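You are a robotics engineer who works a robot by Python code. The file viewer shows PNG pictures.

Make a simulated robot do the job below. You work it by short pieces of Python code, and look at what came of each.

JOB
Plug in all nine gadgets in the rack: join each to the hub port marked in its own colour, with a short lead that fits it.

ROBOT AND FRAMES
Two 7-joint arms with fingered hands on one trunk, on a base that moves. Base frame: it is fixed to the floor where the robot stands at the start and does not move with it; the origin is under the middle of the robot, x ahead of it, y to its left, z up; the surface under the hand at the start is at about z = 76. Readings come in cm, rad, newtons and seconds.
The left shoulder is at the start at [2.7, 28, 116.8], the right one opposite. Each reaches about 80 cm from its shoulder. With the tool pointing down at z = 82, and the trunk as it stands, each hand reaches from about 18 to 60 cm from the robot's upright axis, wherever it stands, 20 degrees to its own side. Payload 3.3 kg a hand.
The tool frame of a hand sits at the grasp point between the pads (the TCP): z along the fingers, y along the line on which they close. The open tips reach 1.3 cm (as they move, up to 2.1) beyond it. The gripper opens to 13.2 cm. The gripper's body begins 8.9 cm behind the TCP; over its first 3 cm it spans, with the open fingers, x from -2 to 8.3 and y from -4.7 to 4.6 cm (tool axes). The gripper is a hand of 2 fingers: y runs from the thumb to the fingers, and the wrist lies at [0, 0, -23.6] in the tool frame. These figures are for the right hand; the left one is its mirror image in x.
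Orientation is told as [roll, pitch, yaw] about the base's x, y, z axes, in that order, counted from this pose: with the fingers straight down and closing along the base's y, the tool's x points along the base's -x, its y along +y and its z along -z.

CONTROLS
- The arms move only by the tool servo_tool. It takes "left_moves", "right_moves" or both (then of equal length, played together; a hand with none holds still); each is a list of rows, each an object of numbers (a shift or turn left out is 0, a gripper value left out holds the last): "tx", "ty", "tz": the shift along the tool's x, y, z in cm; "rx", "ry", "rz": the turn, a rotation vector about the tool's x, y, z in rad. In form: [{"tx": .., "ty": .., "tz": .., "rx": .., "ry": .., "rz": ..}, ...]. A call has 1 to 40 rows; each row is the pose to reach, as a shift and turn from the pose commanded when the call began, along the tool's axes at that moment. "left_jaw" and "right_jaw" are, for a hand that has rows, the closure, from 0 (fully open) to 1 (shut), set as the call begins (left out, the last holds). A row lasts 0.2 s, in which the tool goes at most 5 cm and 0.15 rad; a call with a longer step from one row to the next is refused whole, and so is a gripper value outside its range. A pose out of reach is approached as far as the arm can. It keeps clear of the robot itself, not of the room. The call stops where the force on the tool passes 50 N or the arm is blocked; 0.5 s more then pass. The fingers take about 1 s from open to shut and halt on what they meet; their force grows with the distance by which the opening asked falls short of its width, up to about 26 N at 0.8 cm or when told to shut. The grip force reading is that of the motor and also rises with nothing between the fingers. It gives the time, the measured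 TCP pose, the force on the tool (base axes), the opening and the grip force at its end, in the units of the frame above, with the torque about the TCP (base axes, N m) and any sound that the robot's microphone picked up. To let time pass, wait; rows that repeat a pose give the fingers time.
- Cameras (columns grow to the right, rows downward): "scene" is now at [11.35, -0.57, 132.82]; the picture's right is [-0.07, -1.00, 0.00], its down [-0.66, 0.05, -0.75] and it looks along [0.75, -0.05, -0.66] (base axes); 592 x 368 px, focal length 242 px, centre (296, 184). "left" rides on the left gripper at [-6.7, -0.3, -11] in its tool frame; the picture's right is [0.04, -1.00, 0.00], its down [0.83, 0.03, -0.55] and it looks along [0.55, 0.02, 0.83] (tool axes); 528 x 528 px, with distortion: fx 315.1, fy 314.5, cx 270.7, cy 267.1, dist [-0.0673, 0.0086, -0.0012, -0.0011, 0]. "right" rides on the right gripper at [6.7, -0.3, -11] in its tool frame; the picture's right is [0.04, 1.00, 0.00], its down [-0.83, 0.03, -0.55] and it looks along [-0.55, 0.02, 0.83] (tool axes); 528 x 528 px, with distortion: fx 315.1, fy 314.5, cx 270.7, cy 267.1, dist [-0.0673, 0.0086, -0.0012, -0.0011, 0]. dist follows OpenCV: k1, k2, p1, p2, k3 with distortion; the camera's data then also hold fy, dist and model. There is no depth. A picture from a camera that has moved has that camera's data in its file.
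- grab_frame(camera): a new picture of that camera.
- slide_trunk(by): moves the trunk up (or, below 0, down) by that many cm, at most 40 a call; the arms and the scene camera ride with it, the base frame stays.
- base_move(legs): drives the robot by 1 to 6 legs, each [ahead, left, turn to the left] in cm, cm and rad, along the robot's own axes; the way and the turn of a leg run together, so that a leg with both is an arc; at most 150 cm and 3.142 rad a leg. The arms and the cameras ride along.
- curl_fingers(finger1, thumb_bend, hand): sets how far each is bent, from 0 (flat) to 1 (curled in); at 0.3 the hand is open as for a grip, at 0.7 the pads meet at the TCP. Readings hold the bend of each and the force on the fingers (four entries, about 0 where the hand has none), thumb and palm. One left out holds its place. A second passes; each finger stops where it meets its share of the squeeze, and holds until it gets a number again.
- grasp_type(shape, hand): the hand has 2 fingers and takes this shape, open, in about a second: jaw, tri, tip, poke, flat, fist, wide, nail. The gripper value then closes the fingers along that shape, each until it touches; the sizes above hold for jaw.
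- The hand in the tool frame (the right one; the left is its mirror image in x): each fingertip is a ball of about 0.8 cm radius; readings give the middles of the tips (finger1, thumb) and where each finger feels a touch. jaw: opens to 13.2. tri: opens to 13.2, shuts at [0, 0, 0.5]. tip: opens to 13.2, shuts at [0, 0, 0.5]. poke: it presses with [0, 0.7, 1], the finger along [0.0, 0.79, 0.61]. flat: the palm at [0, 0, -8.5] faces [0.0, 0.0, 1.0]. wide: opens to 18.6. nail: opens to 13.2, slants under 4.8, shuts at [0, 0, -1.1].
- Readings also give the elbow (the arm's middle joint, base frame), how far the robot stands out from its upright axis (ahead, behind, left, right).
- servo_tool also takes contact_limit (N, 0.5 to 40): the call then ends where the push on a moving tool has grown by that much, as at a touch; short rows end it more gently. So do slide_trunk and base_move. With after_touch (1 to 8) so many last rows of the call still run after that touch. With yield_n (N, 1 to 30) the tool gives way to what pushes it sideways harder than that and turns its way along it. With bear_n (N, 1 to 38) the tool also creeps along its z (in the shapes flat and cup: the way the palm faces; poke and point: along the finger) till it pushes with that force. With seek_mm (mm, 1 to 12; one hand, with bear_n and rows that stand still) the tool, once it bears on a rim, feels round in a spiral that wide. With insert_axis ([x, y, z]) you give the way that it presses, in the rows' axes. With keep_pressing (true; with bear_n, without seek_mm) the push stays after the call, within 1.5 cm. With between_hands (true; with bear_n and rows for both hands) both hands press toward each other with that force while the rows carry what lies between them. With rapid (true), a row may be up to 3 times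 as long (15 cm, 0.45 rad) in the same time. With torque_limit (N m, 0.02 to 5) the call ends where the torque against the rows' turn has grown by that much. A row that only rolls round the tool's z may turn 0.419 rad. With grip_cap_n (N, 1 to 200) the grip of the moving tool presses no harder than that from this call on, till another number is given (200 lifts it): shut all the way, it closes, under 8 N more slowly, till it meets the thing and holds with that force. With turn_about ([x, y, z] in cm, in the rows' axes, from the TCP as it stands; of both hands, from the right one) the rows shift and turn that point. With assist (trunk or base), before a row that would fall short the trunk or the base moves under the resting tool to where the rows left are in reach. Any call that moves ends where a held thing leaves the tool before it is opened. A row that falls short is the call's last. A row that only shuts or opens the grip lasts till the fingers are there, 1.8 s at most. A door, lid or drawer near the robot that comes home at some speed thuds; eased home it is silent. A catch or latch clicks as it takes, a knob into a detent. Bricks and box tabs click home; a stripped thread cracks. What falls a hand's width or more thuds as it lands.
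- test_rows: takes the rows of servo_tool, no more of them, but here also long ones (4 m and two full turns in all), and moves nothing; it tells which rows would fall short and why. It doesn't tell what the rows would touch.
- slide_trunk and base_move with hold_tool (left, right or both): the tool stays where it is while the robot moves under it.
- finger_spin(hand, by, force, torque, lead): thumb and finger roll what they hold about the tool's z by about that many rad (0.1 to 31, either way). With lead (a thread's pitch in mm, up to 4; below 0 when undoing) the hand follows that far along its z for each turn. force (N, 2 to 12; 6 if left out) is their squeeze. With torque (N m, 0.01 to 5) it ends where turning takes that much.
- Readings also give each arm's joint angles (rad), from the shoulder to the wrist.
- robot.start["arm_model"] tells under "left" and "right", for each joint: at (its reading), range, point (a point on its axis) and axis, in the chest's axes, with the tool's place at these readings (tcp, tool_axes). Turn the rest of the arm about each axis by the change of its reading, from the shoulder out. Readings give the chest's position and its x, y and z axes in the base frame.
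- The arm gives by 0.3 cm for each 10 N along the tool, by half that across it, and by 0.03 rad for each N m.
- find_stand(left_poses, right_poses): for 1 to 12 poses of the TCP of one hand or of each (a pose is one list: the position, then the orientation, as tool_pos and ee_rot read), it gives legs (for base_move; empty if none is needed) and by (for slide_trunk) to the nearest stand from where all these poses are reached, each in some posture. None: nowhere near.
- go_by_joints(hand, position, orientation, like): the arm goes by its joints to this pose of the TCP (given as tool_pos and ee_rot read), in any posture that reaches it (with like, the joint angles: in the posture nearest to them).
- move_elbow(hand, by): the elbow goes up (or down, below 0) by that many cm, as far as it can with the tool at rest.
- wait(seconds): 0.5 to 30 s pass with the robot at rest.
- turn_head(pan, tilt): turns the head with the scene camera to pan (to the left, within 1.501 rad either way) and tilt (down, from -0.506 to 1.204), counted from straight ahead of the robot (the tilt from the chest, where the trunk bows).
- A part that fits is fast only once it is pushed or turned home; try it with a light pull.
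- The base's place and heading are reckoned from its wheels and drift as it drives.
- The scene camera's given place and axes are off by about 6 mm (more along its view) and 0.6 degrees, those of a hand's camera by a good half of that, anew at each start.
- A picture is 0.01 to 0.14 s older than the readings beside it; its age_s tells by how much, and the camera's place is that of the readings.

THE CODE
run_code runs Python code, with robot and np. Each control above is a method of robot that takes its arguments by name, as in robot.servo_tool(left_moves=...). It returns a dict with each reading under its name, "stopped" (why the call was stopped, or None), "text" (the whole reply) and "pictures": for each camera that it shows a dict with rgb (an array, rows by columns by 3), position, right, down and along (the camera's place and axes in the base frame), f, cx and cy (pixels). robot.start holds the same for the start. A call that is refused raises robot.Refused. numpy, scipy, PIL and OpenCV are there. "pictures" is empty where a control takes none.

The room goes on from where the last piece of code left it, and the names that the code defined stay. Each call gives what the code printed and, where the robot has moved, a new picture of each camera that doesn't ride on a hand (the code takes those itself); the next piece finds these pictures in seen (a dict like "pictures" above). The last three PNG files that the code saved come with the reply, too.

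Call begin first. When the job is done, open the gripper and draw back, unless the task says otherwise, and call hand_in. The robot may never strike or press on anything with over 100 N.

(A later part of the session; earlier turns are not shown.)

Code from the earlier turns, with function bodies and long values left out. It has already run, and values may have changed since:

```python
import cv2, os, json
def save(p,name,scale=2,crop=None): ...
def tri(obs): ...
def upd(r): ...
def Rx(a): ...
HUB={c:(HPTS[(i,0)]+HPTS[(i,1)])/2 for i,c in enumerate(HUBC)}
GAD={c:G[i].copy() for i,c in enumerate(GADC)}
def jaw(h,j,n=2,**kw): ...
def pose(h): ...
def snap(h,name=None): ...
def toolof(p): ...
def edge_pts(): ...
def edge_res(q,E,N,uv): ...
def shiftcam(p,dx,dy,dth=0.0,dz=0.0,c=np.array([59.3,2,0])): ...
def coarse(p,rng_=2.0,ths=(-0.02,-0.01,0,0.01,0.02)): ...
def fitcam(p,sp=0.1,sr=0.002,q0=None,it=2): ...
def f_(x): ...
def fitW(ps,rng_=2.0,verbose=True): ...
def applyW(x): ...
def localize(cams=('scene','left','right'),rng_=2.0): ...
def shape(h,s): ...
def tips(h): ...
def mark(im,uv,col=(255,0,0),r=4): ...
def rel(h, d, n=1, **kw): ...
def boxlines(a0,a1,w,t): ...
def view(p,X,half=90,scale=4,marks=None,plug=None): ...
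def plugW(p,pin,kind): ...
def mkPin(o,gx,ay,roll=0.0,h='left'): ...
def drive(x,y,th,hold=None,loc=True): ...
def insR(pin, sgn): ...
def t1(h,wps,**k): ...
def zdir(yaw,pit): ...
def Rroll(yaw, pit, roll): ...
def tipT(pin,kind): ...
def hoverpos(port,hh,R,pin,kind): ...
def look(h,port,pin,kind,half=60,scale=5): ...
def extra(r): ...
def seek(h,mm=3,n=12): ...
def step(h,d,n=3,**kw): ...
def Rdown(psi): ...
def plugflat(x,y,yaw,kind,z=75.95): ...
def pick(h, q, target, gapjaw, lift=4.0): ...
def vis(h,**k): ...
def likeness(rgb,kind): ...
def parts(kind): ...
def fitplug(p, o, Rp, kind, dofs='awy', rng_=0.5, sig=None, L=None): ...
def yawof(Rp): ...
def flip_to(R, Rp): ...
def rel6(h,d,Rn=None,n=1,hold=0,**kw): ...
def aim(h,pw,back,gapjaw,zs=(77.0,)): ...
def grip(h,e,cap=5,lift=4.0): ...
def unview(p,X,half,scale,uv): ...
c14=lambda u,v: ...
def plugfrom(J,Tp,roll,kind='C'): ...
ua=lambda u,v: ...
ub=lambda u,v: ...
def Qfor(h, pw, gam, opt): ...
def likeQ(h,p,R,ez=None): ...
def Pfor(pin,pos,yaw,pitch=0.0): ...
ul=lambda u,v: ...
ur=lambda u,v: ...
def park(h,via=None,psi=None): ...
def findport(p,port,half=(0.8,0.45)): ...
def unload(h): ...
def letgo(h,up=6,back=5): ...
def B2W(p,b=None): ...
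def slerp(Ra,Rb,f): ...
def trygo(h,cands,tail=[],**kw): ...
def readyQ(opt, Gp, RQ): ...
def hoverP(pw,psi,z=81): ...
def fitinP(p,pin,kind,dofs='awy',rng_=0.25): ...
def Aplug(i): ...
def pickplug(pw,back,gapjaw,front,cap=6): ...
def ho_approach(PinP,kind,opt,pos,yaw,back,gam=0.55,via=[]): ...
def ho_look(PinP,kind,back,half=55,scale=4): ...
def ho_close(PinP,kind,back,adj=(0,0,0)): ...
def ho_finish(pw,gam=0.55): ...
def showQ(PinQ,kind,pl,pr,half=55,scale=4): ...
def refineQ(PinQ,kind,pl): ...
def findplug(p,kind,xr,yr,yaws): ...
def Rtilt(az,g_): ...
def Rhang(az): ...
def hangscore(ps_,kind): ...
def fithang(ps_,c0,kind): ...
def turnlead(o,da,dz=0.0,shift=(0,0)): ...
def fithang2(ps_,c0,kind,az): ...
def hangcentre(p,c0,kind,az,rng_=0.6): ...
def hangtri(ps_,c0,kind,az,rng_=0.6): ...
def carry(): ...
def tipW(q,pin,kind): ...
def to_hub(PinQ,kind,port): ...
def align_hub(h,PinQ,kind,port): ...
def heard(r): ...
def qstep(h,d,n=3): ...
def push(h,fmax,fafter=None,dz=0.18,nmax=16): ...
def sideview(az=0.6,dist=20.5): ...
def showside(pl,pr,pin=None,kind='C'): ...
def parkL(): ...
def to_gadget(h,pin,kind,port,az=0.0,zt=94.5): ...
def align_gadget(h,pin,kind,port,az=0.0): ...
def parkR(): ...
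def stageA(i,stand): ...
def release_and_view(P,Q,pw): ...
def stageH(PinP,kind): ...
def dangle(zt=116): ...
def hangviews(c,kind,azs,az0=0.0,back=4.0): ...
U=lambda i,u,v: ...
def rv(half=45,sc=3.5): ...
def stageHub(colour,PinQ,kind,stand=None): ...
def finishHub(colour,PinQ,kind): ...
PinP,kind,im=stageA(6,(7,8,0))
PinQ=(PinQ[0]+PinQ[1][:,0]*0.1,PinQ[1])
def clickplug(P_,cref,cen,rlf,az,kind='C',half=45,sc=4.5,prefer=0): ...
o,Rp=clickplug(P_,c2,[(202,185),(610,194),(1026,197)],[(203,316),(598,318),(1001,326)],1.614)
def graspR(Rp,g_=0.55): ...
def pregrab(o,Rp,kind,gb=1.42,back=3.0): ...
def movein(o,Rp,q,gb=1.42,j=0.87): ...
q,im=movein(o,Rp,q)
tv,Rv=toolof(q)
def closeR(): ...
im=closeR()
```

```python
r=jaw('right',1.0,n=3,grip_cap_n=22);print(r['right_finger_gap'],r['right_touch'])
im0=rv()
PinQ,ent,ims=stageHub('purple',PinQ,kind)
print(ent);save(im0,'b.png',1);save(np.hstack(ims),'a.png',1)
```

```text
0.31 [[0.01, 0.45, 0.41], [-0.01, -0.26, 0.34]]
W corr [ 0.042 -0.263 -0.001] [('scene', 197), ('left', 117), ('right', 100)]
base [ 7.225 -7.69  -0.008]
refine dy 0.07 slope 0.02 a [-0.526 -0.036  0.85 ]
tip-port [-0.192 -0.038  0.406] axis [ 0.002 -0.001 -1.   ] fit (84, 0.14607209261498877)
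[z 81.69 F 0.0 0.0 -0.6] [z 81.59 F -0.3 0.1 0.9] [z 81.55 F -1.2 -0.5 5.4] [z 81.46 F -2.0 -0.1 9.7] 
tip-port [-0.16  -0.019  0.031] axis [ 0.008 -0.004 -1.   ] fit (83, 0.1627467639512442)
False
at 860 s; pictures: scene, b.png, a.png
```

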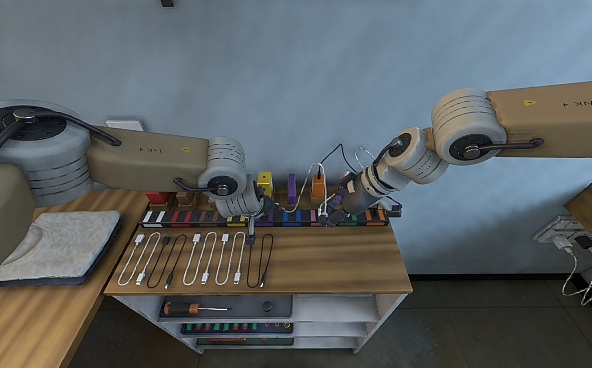

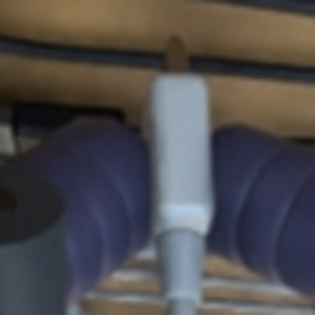

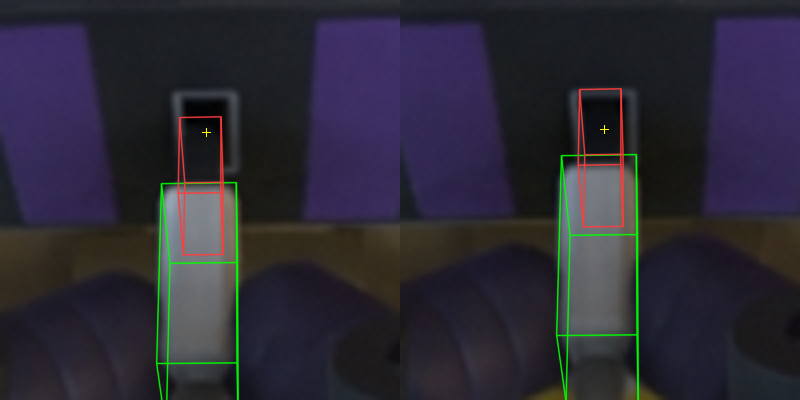

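```python
q=snap('left');im0=view(q,HUB['purple'],40,5)
qstep('left',[0,0,0.35]);seek('left',3,12)
d,im,q=look('left',HUB['purple'],PinQ,kind,40,5)
save(np.hstack([im0,im,view(q,HUB['purple'],40,5)]),'a.png',1)
```

```text
[z 81.61 F 0.0 -0.8 2.2] left t 877.3 pos [58.55, 3.34, 81.08] rot [0.046, 0.551, -3.098] F [-2.1, 0.5, 8.1] gap 0.52 gf 26.4 stop None
['the left tool went since the first touch: [0.13, 0.09, -0.45]'] [-0.44, -0.42, 5.1] [0.04, 0.05, 0.0]
tip-port [-0.046  0.096 -0.376] axis [-0.003 -0.004 -1.   ] fit (70, 0.12313850377862293)
at 877 s; pictures: scene, a.png
```

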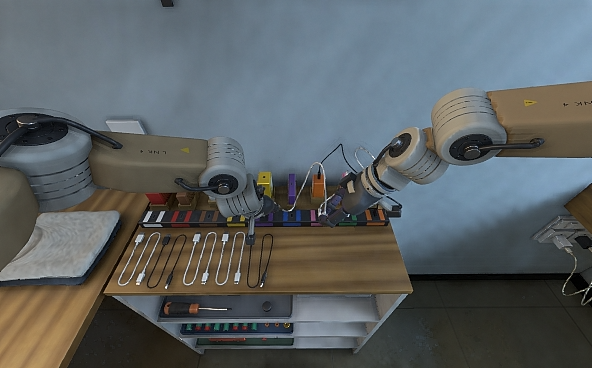

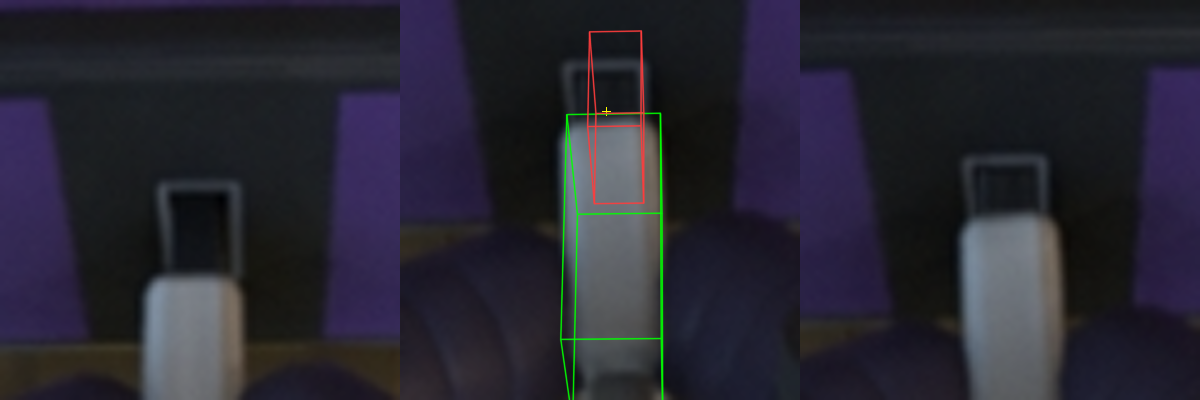

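```python
ok,im=finishHub('purple',PinQ,kind);print(ok);save(im,'a.png',1)
```

```text
[z 80.96 F -2.2 1.3 12.0] [z 80.76 F -2.2 1.0 11.1] [z 80.49 F -1.1 0.2 10.4 ['heard: snap']] [z 80.45 F -2.3 0.7 13.2] [z 80.45 F -1.2 0.1 15.5] [z 80.41 F -1.3 0.9 19.9] 
tip-port [-0.176  0.03  -0.97 ] axis [ 0.005 -0.006 -1.   ] fit (65, 0.12812349122683148)
step [0.  0.  0.8] pos [59.095  2.404 80.52 ] F [-0.43, -0.52, 3.79] M [-0.02, 0.0, -0.02] [] 
step [0.   0.   0.19] pos [59.085  2.414 80.55 ] F [-0.64, -1.02, -0.86] M [-0.02, 0.01, -0.04] [] 
left t 889.3 pos [54.83, 3.66, 90.54] rot [0.047, 0.548, -3.097] F [0.4, -0.3, 0.0] gap 2.46 gf 0.1 stop None
True
at 889 s; pictures: scene, a.png
```

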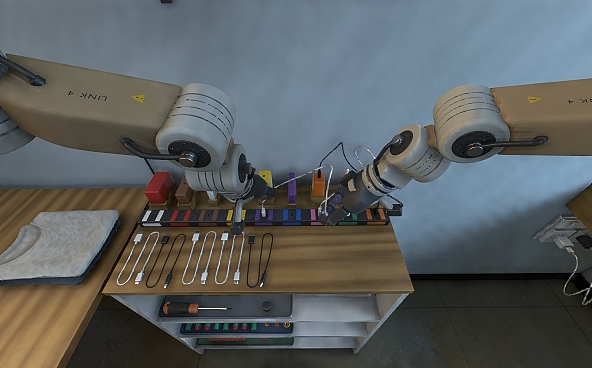

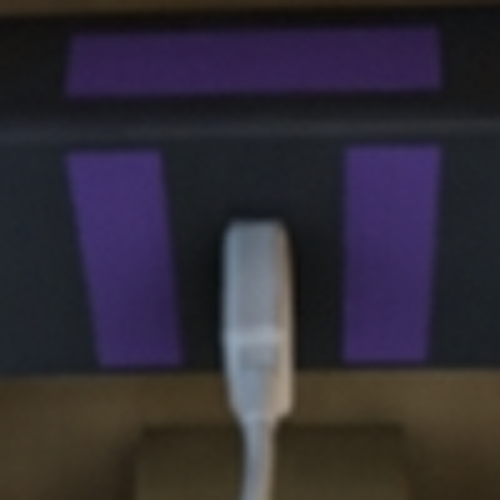

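```python
pl,pr=sideview()
PinR=mkPin([0.68,0.08,1.65],0.55,0.0,h='right')
save(showside(pl,pr,PinR,'C'),'a.png',1)
```

```text
at 896 s; pictures: scene, a.png
```

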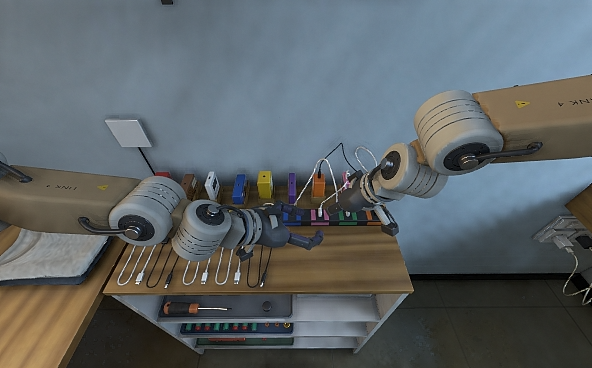

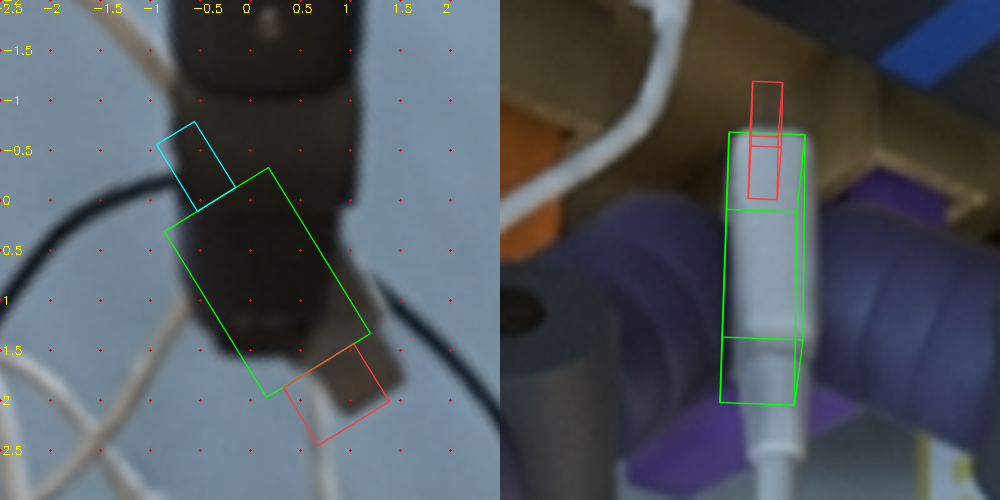

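```python
PinR=mkPin([0.79,0.09,1.44],0.54,-0.06,h='right')
im0=showside(pl,pr,PinR,'C')
parkL()
p_,R_=pose('right');assert trygo('right',[[(p_+[0,0,5],R_)]],step=2)
port=GAD['purple'];drive(7,port[1]+9.5,0,hold='right')
to_gadget('right',PinR,'C',port,az=0,zt=95)
q=snap('right');save(im0,'b.png',1);save(view(q,port+[0,0,0.7],70,4,[(port,(255,255,0))],plugW(q,PinR,'C')),'a.png',1)
```

```text
W corr [-0.157  0.157 -0.001] [('scene', 231), ('left', 190), ('right', 216)]
base [ 6.722  3.992 -0.01 ]
at 907 s; pictures: scene, b.png, a.png
```

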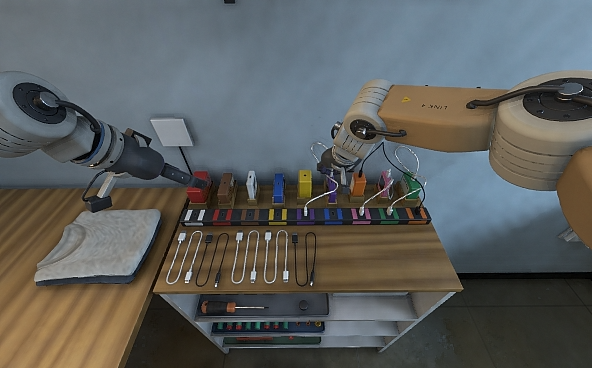

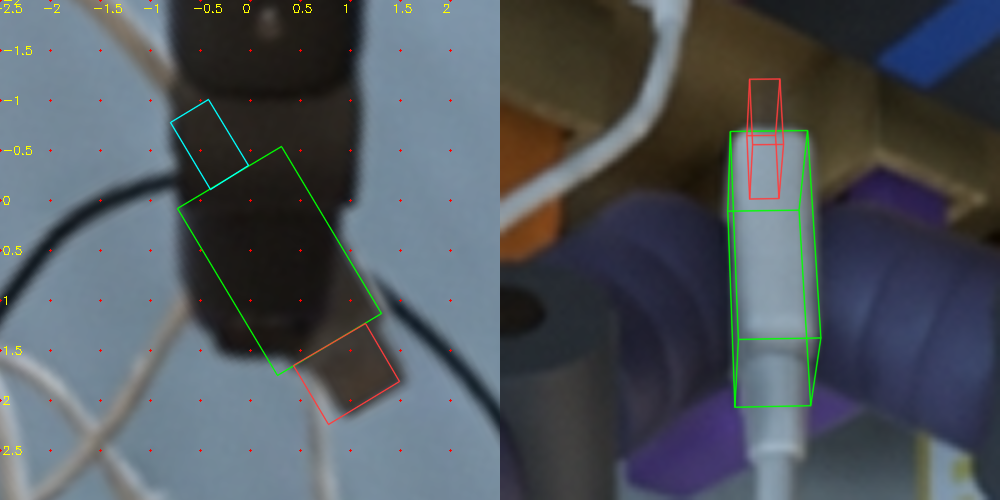

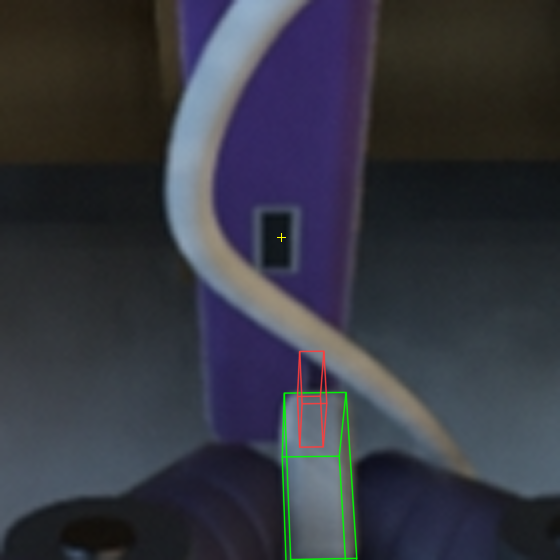

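```python
Xp,im=align_gadget('right',PinR,'C',port);save(im,'a.png',1)
```

```text
port [ 0.03  -0.061  0.031] (np.float64(0.92), np.float64(0.32))
port [-0.062 -0.137 -0.088] (np.float64(0.74), np.float64(0.34))
tip-port [ 0.081 -0.143  0.494]
at 909 s; pictures: scene, a.png
```

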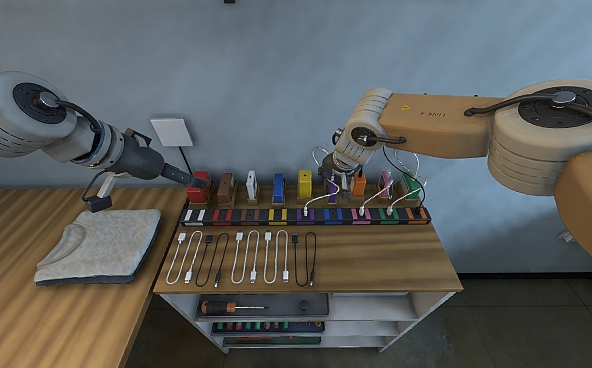

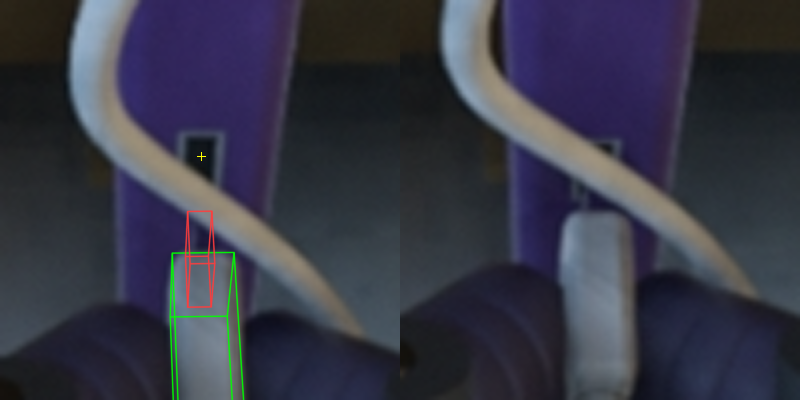

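```python
Xp=port+np.array([0.02,-0.137,0.0])
q=snap('right');d=tipW(q,PinR,'C')-Xp;print(d)
im0=view(q,Xp+[0,0,0.5],35,6,[(Xp,(255,255,0))],plugW(q,PinR,'C'))
save(np.hstack([im0,view(q,Xp+[0,0,0.5],35,6)]),'a.png',1)
print(findport(q,port))
```

```text
[-0.001 -0.143  0.406]
(array([67.206, -5.451, 82.598]), (np.float64(1.62), np.float64(1.22)))
at 909 s; pictures: a.png
```

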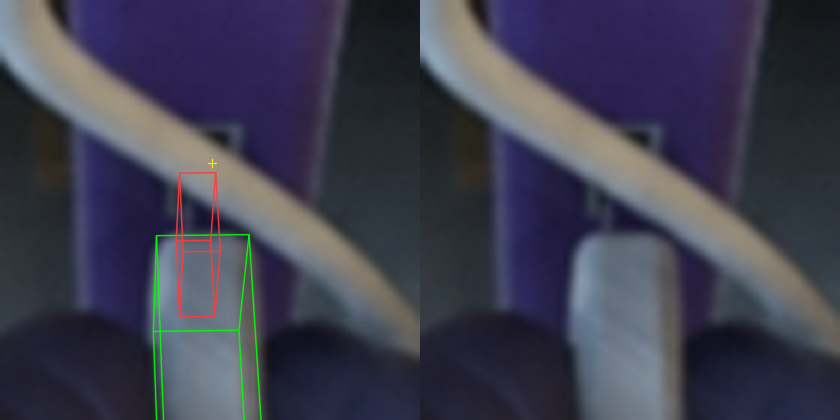

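```python
rel('right',[0,0.07,0],hold=2)
push('right',6)
q=snap('right');print(tipW(q,PinR,'C')-Xp)
save(view(q,Xp+[0,0,0.5],35,6),'a.png',1)
```

```text
[z 85.33 F 0.0 -0.3 0.9] [z 85.13 F 0.6 -1.2 3.0] [z 84.96 F 0.4 -0.9 5.0] [z 84.96 F 0.4 -0.8 6.9] 
[-0.104  0.101 -0.115]
at 913 s; pictures: scene, a.png
```

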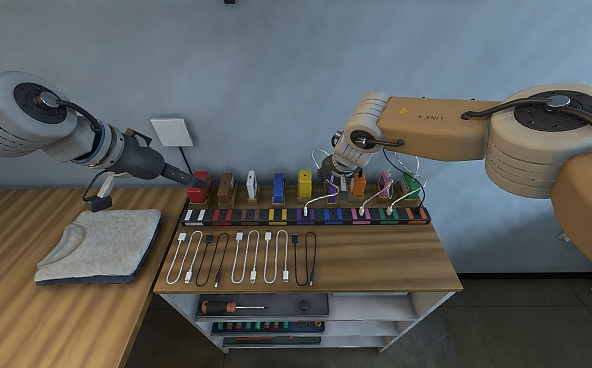

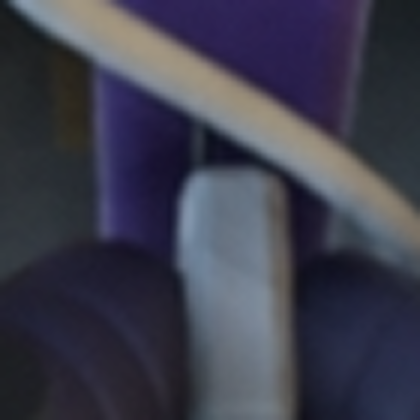

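```python
sn=push('right',12,14)
q=snap('right');print(sn,tipW(q,PinR,'C')-Xp)
save(view(q,Xp+[0,0,0.5],35,6),'a.png',1)
```

```text
[z 84.86 F 0.8 -1.3 8.4] [z 84.81 F 1.0 -1.1 9.7] [z 84.84 F 1.1 -1.3 11.8] [z 84.46 F 0.3 -1.6 11.3 ['heard: snap']] [z 84.55 F -0.2 -1.4 13.0] [z 84.53 F -1.5 -1.2 16.3] 
True [-0.     0.084 -0.644]
at 917 s; pictures: scene, a.png
```

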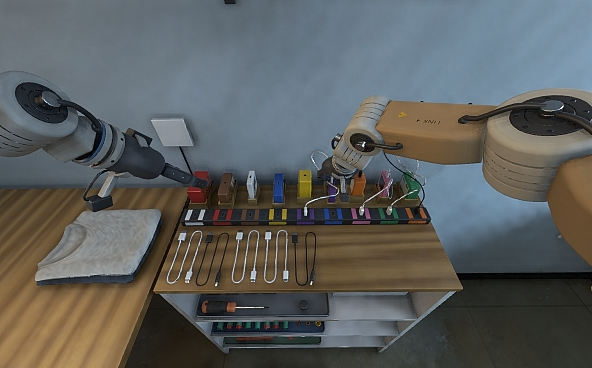

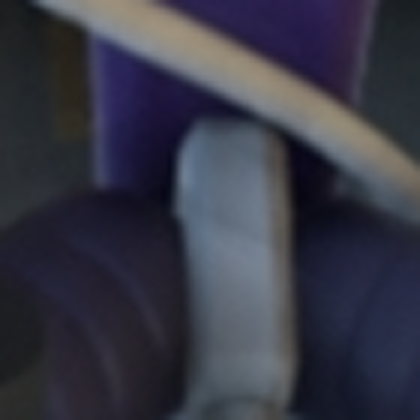

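```python
r=robot.wait(seconds=0.5);upd(r);print(r['right_touch'],r['right_finger forces'])
im0=view(q,Xp+[0,0,0.5],35,6,[(Xp,(255,255,0))],plugW(q,PinR,'C'))
letgo('right',up=5,back=7)
q=snap('right');save(np.hstack([im0,view(q,Xp+[0,0,0.5],35,6)]),'a.png',1)
```

```text
[[-0.08, 0.51, 0.44], [-0.01, -0.31, 0.44]] [23.9, 0.0, 0.1, 0.0, 26.7, 0.1]
step [0.  0.  0.8] pos [67.278 -5.672 84.6  ] F [-0.96, -0.67, 3.49] M [-0.01, 0.02, 0.02] [] 
step [0.    0.    0.175] pos [67.335 -5.912 84.61 ] F [-0.03, -0.02, -0.14] M [-0.04, 0.01, -0.01] [] 
right t 925.6 pos [63.28, -5.35, 95.72] rot [0.069, -0.54, -0.027] F [-0.9, -0.8, -0.3] gap 2.36 gf 0.1 stop None
at 926 s; pictures: scene, a.png
```

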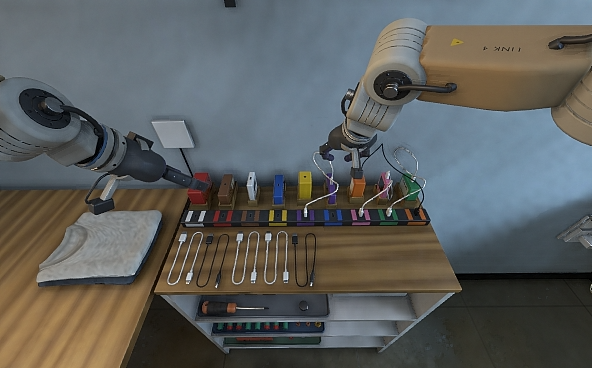

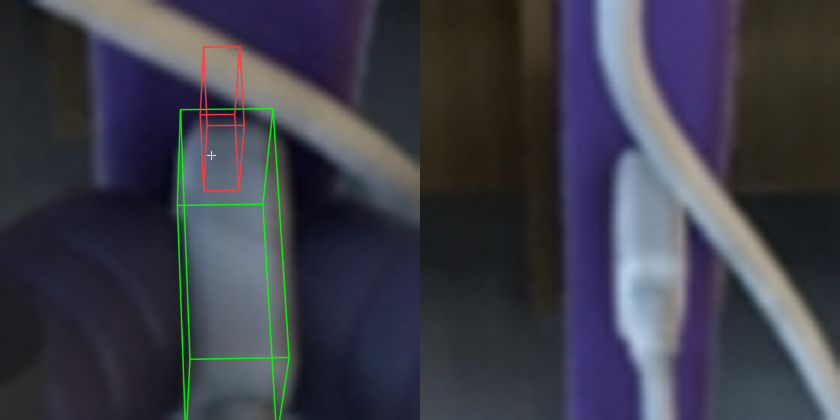

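```python
q=snap('right');s=snap('scene')
save(np.hstack([q['rgb'],cv2.resize(view(s,[63,-4,90],44,6),(528,528))]),'a.png',1)
```

```text
at 926 s; pictures: a.png
```

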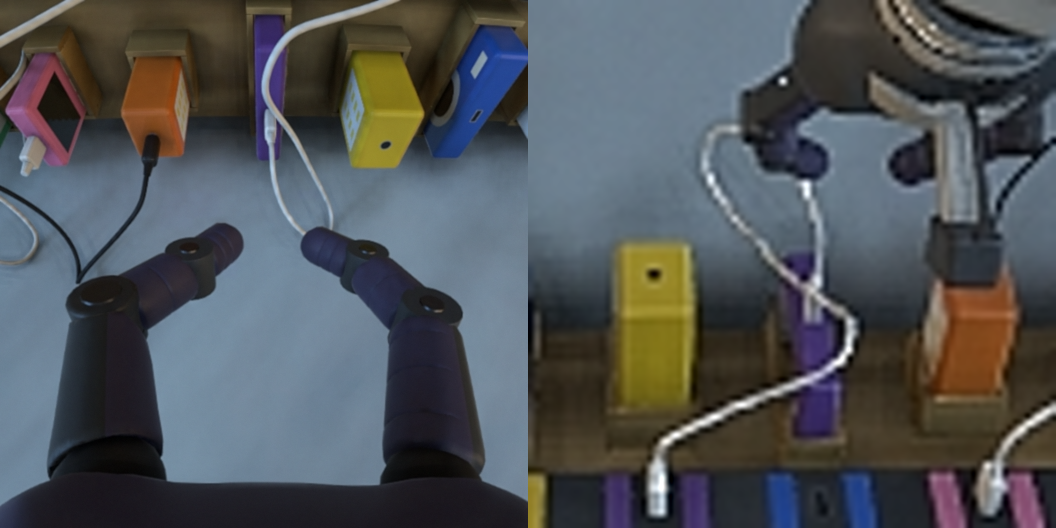

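```python
p_,R_=pose('right');assert trygo('right',[[(p_+[-3,-1,4],R_)]],step=2)
parkR()
PinP,kind,im=stageA(5,(7,16,0));save(im,'a.png',1);print(kind,PinP)
```

```text
W corr [0.223 0.292 0.002] [('scene', 220), ('left', 175), ('right', 183)]
base [ 7.306 16.883  0.002]
find score 37.5 of 38.5 [53.8    5.001 76.34 ] 0.03
aim err [-0.014 -0.042] z 77.01 yaw err 0.014
touch z 75.86 gap 1.22 [[0.01, 0.67, -0.98], [0.0, -0.88, -1.04]] [4.5, 0.0, 0.0, 0.0, 4.2, 0.0] []
lifted gap 1.11 tips [[-0.08, 1.1, -1.14], [0.03, -1.51, -1.16]] [[0.04, 0.71, -0.8], [-0.04, -0.94, -0.91]] [3.9, 0.0, 0.2, 0.0, 3.9, 0.0] []
in P [-0.608 -0.02  -0.67 ] yaw 3.129927126557961
Ab (array([-0.658, -0.02 , -0.67 ]), array([[-1.   ,  0.012,  0.   ],
       [ 0.012,  1.   ,  0.   ],
       [ 0.   ,  0.   , -1.   ]]))
at 948 s; pictures: scene, a.png
```

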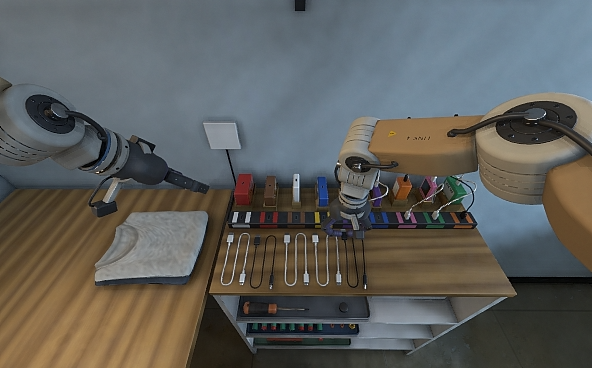

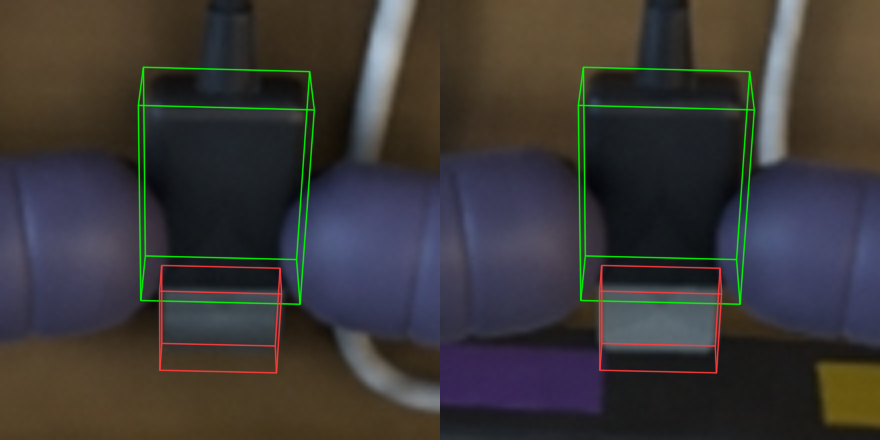

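```python
PinQ,im=stageH(PinP,kind)
save(im,'a.png',1)
print(PinQ)
```

```text
grip pt rel plug [-1.44  -0.146  0.058]
Q gap 0.77 touch [[0.02, 0.92, 0.65], [0.27, -0.43, 0.88]] [7.3, 0.0, 0.0, 0.0, 7.3, 0.1] F [-0.4, 0.38, 0.0] P gap 0.84
left gap 0.59 [[0.04, 1.4, 0.49], [-0.04, -0.59, 0.4]] [[-0.06, 0.91, 0.49], [-0.07, 0.1, 0.35]] [9.3, 0.0, 0.0, 0.1, 9.2, 0.0] []
PinQ [-0.858  0.255  1.638] gam 0.544 ay -0.023
refine dy 0.09 slope 0.04 a [-0.518  0.017  0.855]
(array([-0.859,  0.345,  1.64 ]), array([[-0.518,  0.856,  0.009],
       [ 0.017,  0.   ,  1.   ],
       [ 0.855,  0.518, -0.014]]))
at 970 s; pictures: scene, a.png
```

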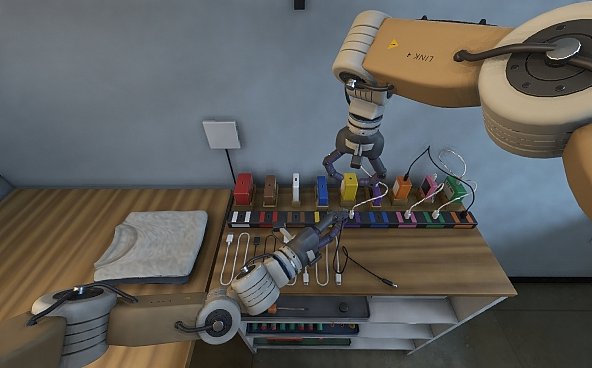

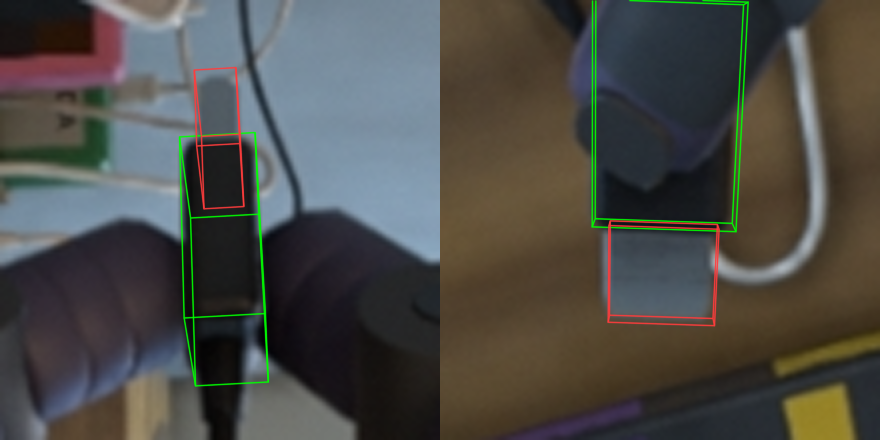

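```python
r=jaw('left',1.0,n=3,grip_cap_n=200);print(r['left_finger_gap'],r['left_touch'],r['left_finger forces'],r['left_fingertips'])
pc,ps=dangle()
c0=B2W([44,-10.5,80])
save(np.hstack([view(pc,c0,100,3),view(ps,c0,50,6)]),'a.png',1)
```

```text
0.59 [[0.0, 0.86, 0.5], [-0.03, 0.04, 0.37]] [9.7, 0.0, 0.0, 0.1, 9.5, 0.1] [[0.04, 1.4, 0.49], [-0.04, -0.59, 0.4]]
at 990 s; pictures: scene, a.png
```

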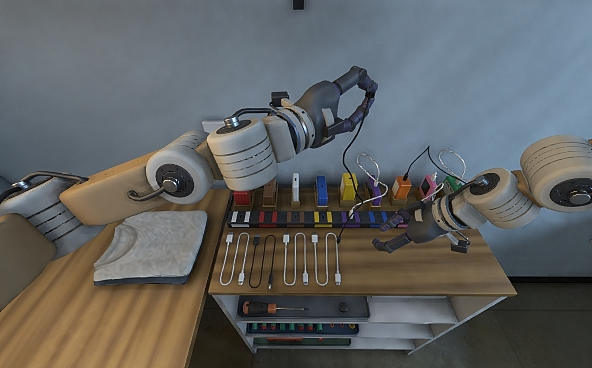

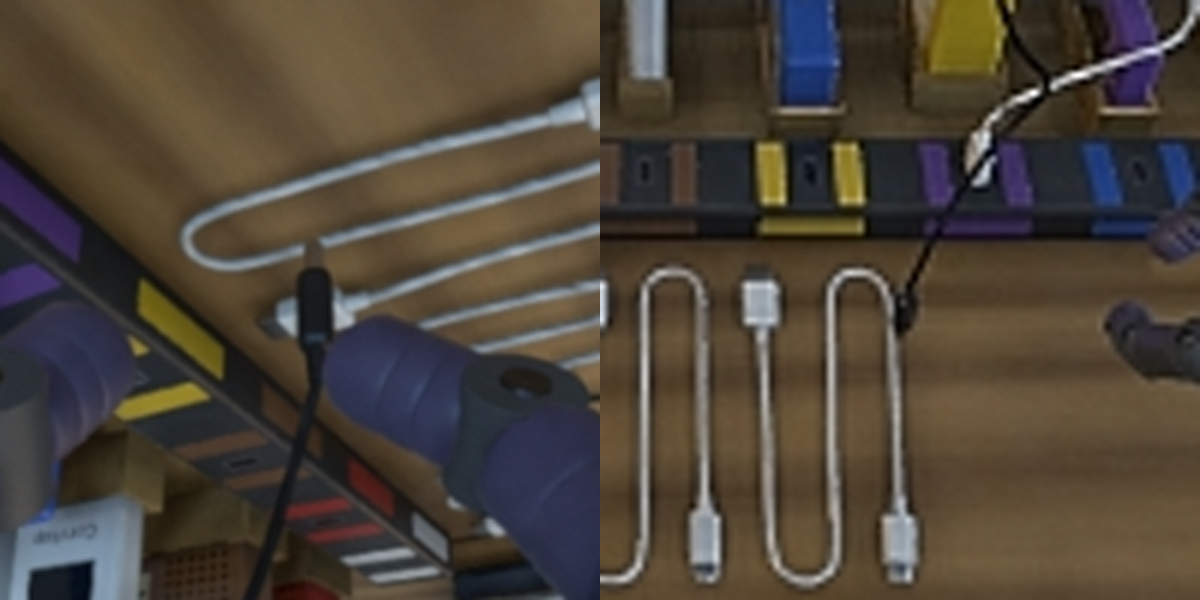

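```python
c,e=tri([(pc,unview(pc,c0,100,3,(314,308))),(ps,unview(ps,c0,50,6,(305,312)))]);print(c,e)
P_=hangviews(c,'B',[1.6,0.2,0.9])
c2=c
save(np.hstack([view(p,c2,45,4.5) for p in P_]),'b.png',1)
```

```text
[50.966  6.491 80.206] [array([ 0.4, -0.4]), array([-0. , -0.2])]
at 999 s; pictures: scene, b.png
```

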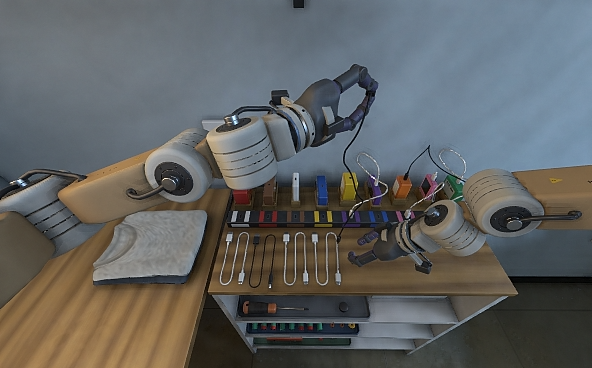

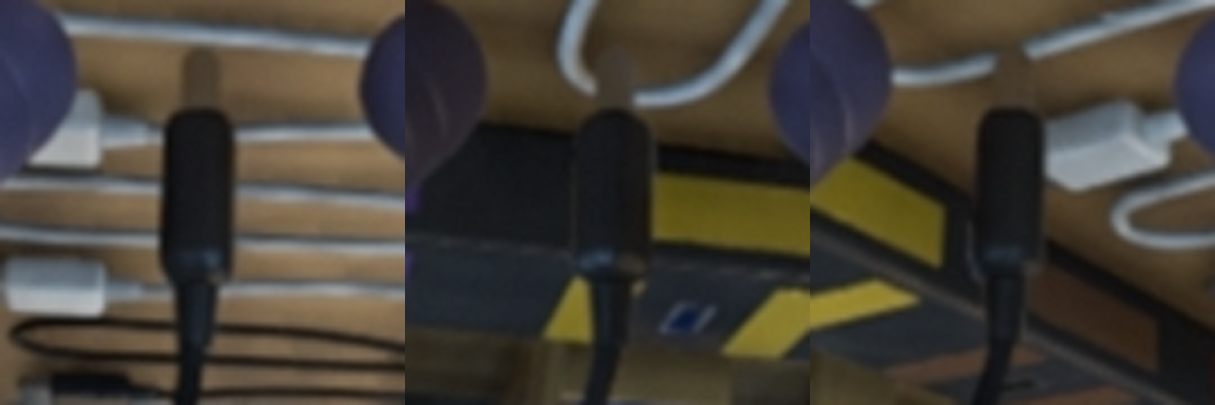

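```python
o,Rp=clickplug(P_,c2,[(198,196),(613,196),(1009,195)],[(195,343),(610,340),(1005,337)],0.9,kind='B',prefer=2)
im0=np.hstack([view(p,c2,45,4.5,None,(o,Rp,'B')) for p in P_]);save(im0,'b.png',1)
q,im=pregrab(o,Rp,'B',gb=1.5);save(np.hstack([im,view(q,o-Rp[:,0],45,4.5)]),'a.png',1)
```

```text
[51.083  6.537 80.015] [array([-0.2, -0.4]), array([-0.3,  0.1]), array([0.5, 0.3])] [51.07   6.54  81.942] [array([-0.1, -0.5]), array([-0.2,  0.1]), array([0.4, 0.4])] 1.9263574875181708
axis [ 0.007 -0.001 -1.   ]
at 1001 s; pictures: scene, b.png, a.png
```

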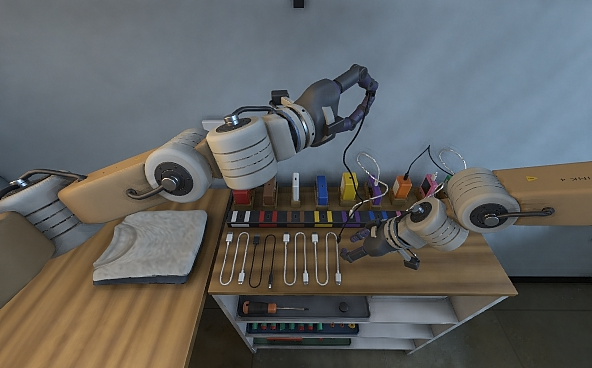

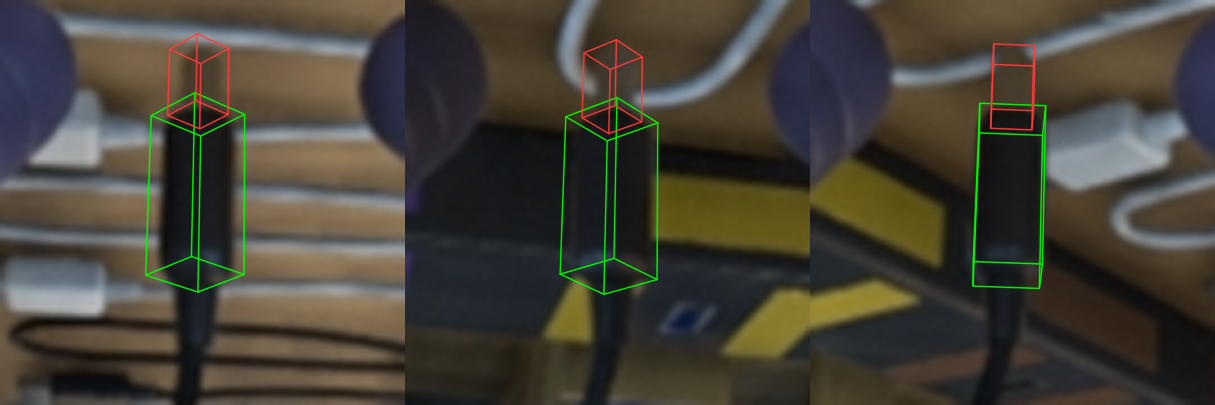

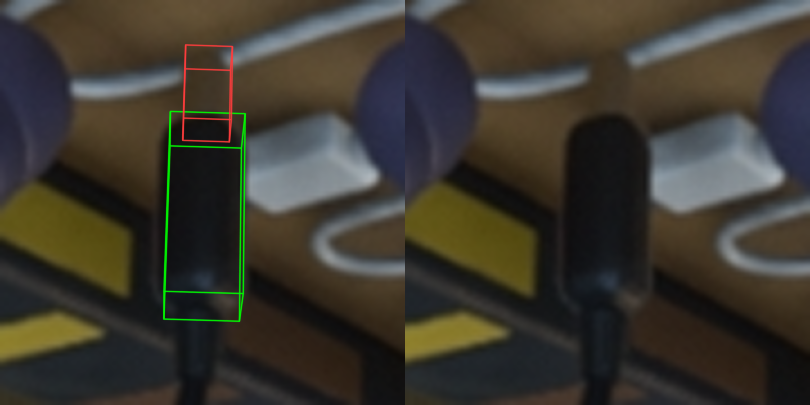

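```python
def movein(o,Rp,q,gb=1.42,j=0.87,kind='C'):
    Rg=graspR(Rp);G=o-Rp[:,0]*gb;T=G-Rg@np.array([0,0,0.48])
    tv,Rv=toolof(q)
    r=rel6('right',T-tv,Rg,n=4,hold=2);print(extra(r))
    jaw('right',j,n=3)
    q=vis('right');tv,Rv=toolof(q);print('in tool',Rv.T@(o-tv))
    return q,np.hstack([view(q,o-Rp[:,0],45,4.5,None,(o,Rp,kind)),view(q,o-Rp[:,0],45,4.5)])
q,im=movein(o,Rp,q,gb=1.55,j=0.86,kind='B')
s=vis('scene',sp=0.15,sr=0.003)
save(np.hstack([im,view(s,o-Rp[:,0],20,10.125)[:405,:405]]),'a.png',1)
```

```text
[]
in tool [ 0.759 -0.041  1.769]
at 1006 s; pictures: scene, a.png
```

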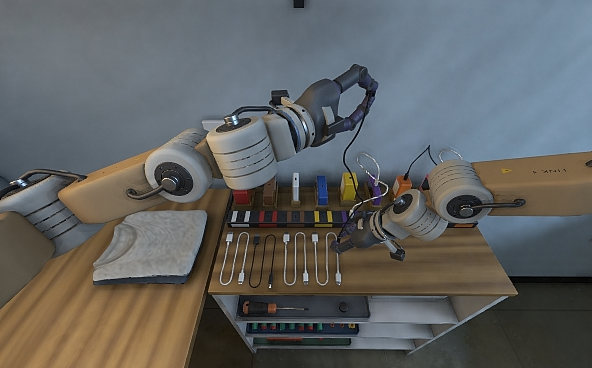

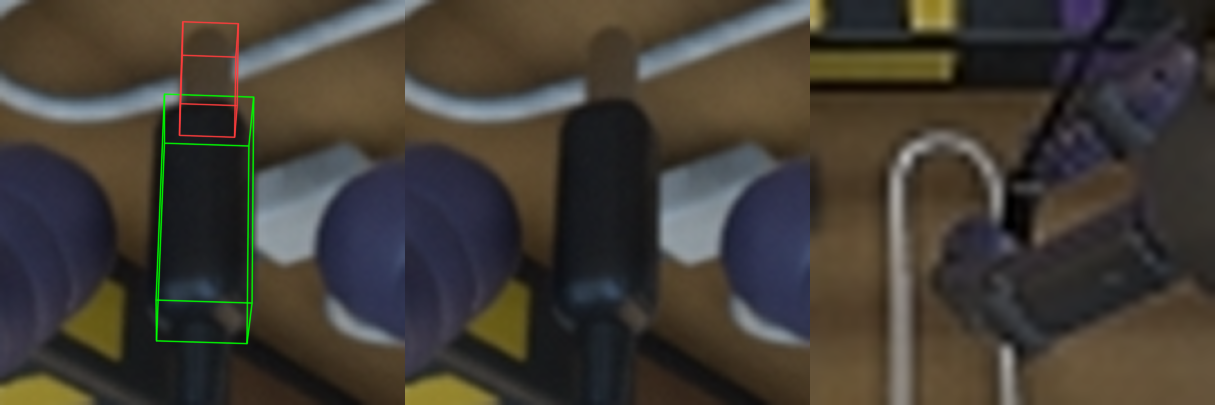

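```python
im=closeR();save(im,'a.png',1.5)
```

```text
{'right_finger_gap': 0.0, 'right_gripper_force': 3.5, 'right_finger forces': [0.0, 0.0, 0.0, 0.1, 0.0, 0.0], 'right_fingertips': [[-0.02, 0.63, 0.6], [-0.03, -0.57, 0.5]]}
at 1008 s; pictures: scene, a.png
```

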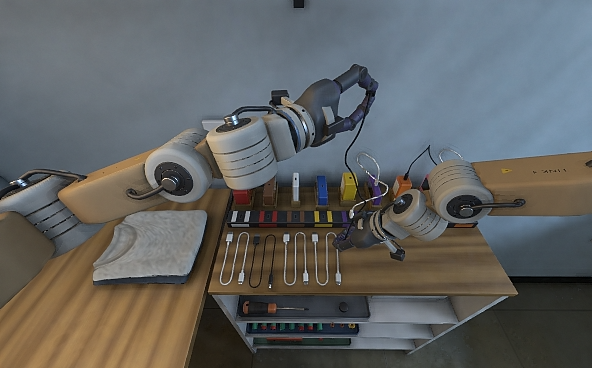

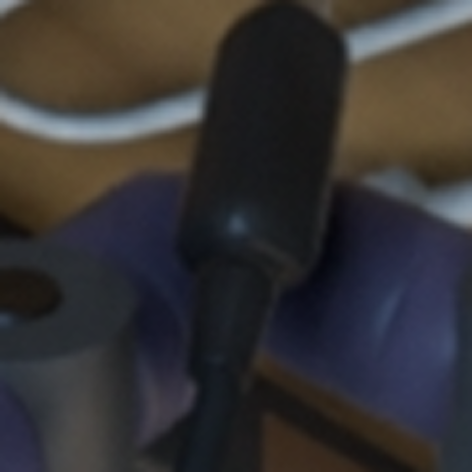

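```python
jaw('right',0.8,n=3,grip_cap_n=200)
upd(robot.wait(seconds=1))
qq=vis('right');im0=view(qq,o-Rp[:,0],45,4.5,None,(o,Rp,'B'))
w=Rp[:,1]*[1,1,0];rel('right',-w*4+[0,0,1],n=4,hold=2)
upd(robot.wait(seconds=2))
c2=o-Rp[:,0]*1.1
P_=hangviews(c2,'B',[0.0,1.8,0.9],back=2.5)
save(im0,'a.png',1);save(np.hstack([view(p,c2,45,4.5) for p in P_]),'b.png',1)
```

```text
at 1027 s; pictures: scene, a.png, b.png
```

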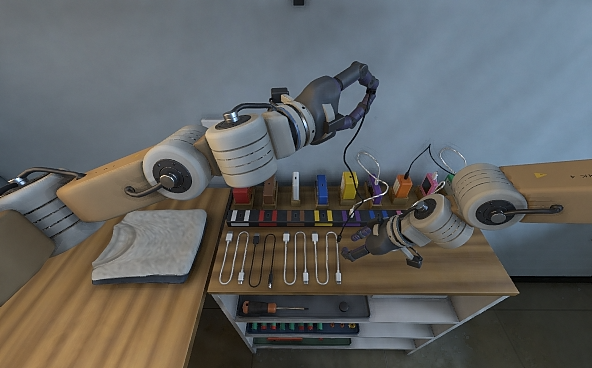

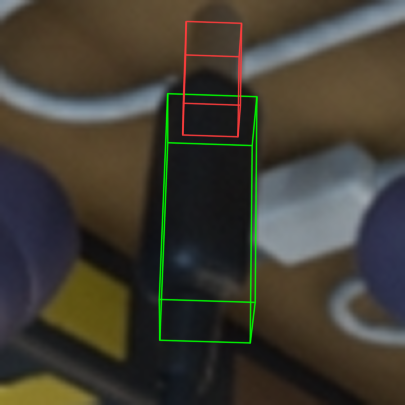

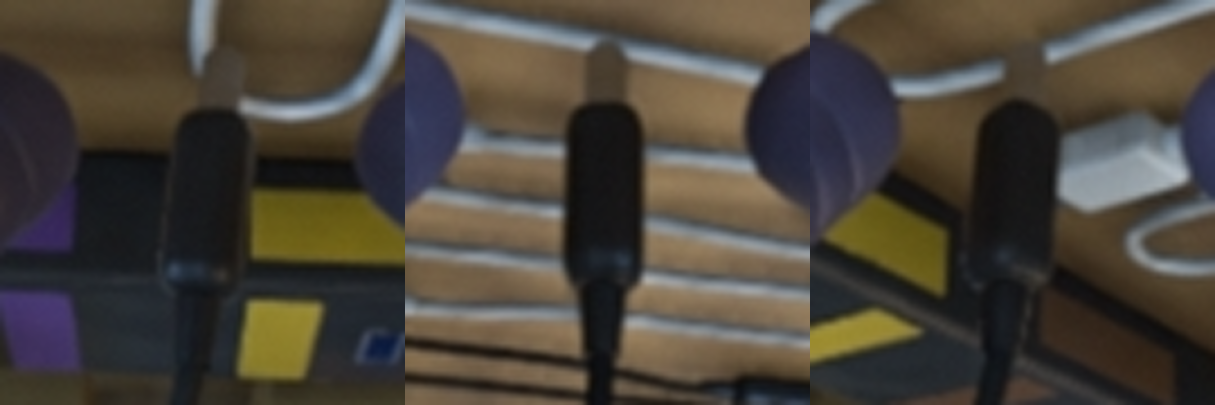

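```python
def gam(im,g=0.5): return (255*(im/255.)**g).astype(np.uint8)
save(gam(np.hstack([view(p,c2,45,4.5) for p in P_])),'b.png',1.3)
```

```text
at 1027 s; pictures: b.png
```

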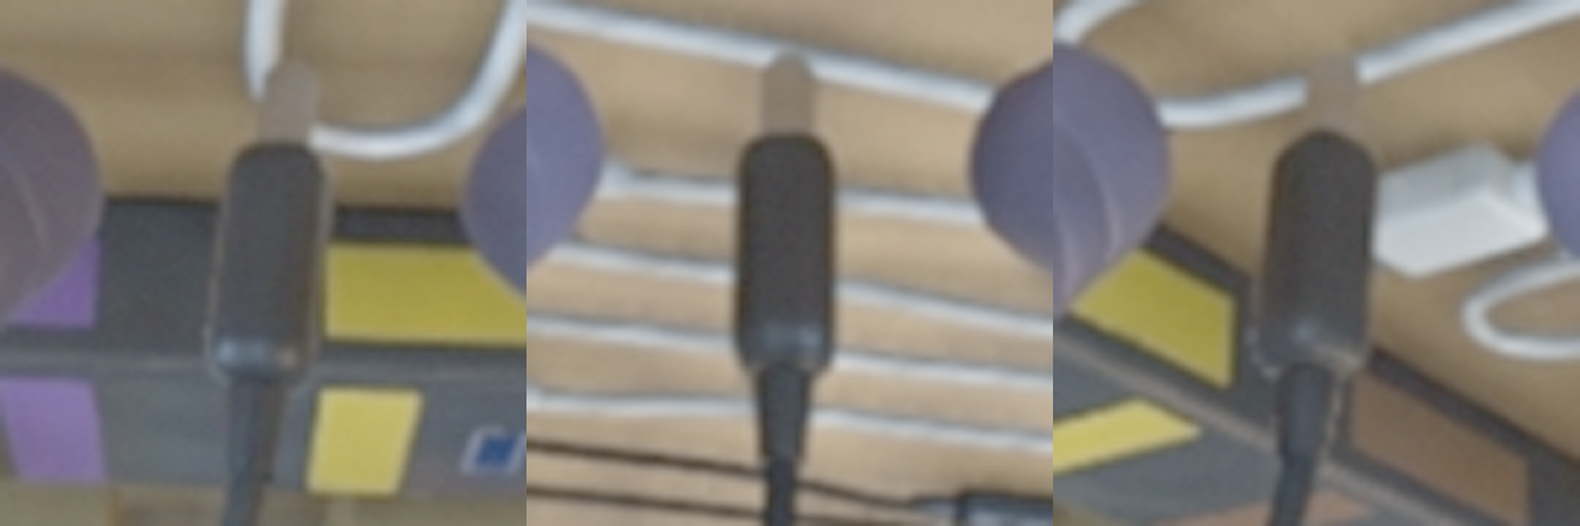

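```python
o,Rp=clickplug(P_,c2,[(206,201),(604,194),(1012,196)],[(191,368),(601,354),(1000,352)],1.78,kind='B',prefer=1)
im0=np.hstack([view(p,c2,45,4.5,None,(o,Rp,'B')) for p in P_]);save(gam(im0,0.7),'b.png',1)
q,im=pregrab(o,Rp,'B',gb=1.5);save(gam(np.hstack([im,view(q,o-Rp[:,0],45,4.5)]),0.7),'a.png',1)
```

```text
[51.184  6.514 79.851] [array([-0.3, -0.2]), array([-0.3,  0.3]), array([ 0.2, -0.1])] [51.209  6.397 81.861] [array([-0.4, -1.3]), array([-0.3,  0.5]), array([-0. ,  0.8])] 2.013754346186882
axis [-0.013  0.058 -0.998]
at 1030 s; pictures: scene, b.png, a.png
```

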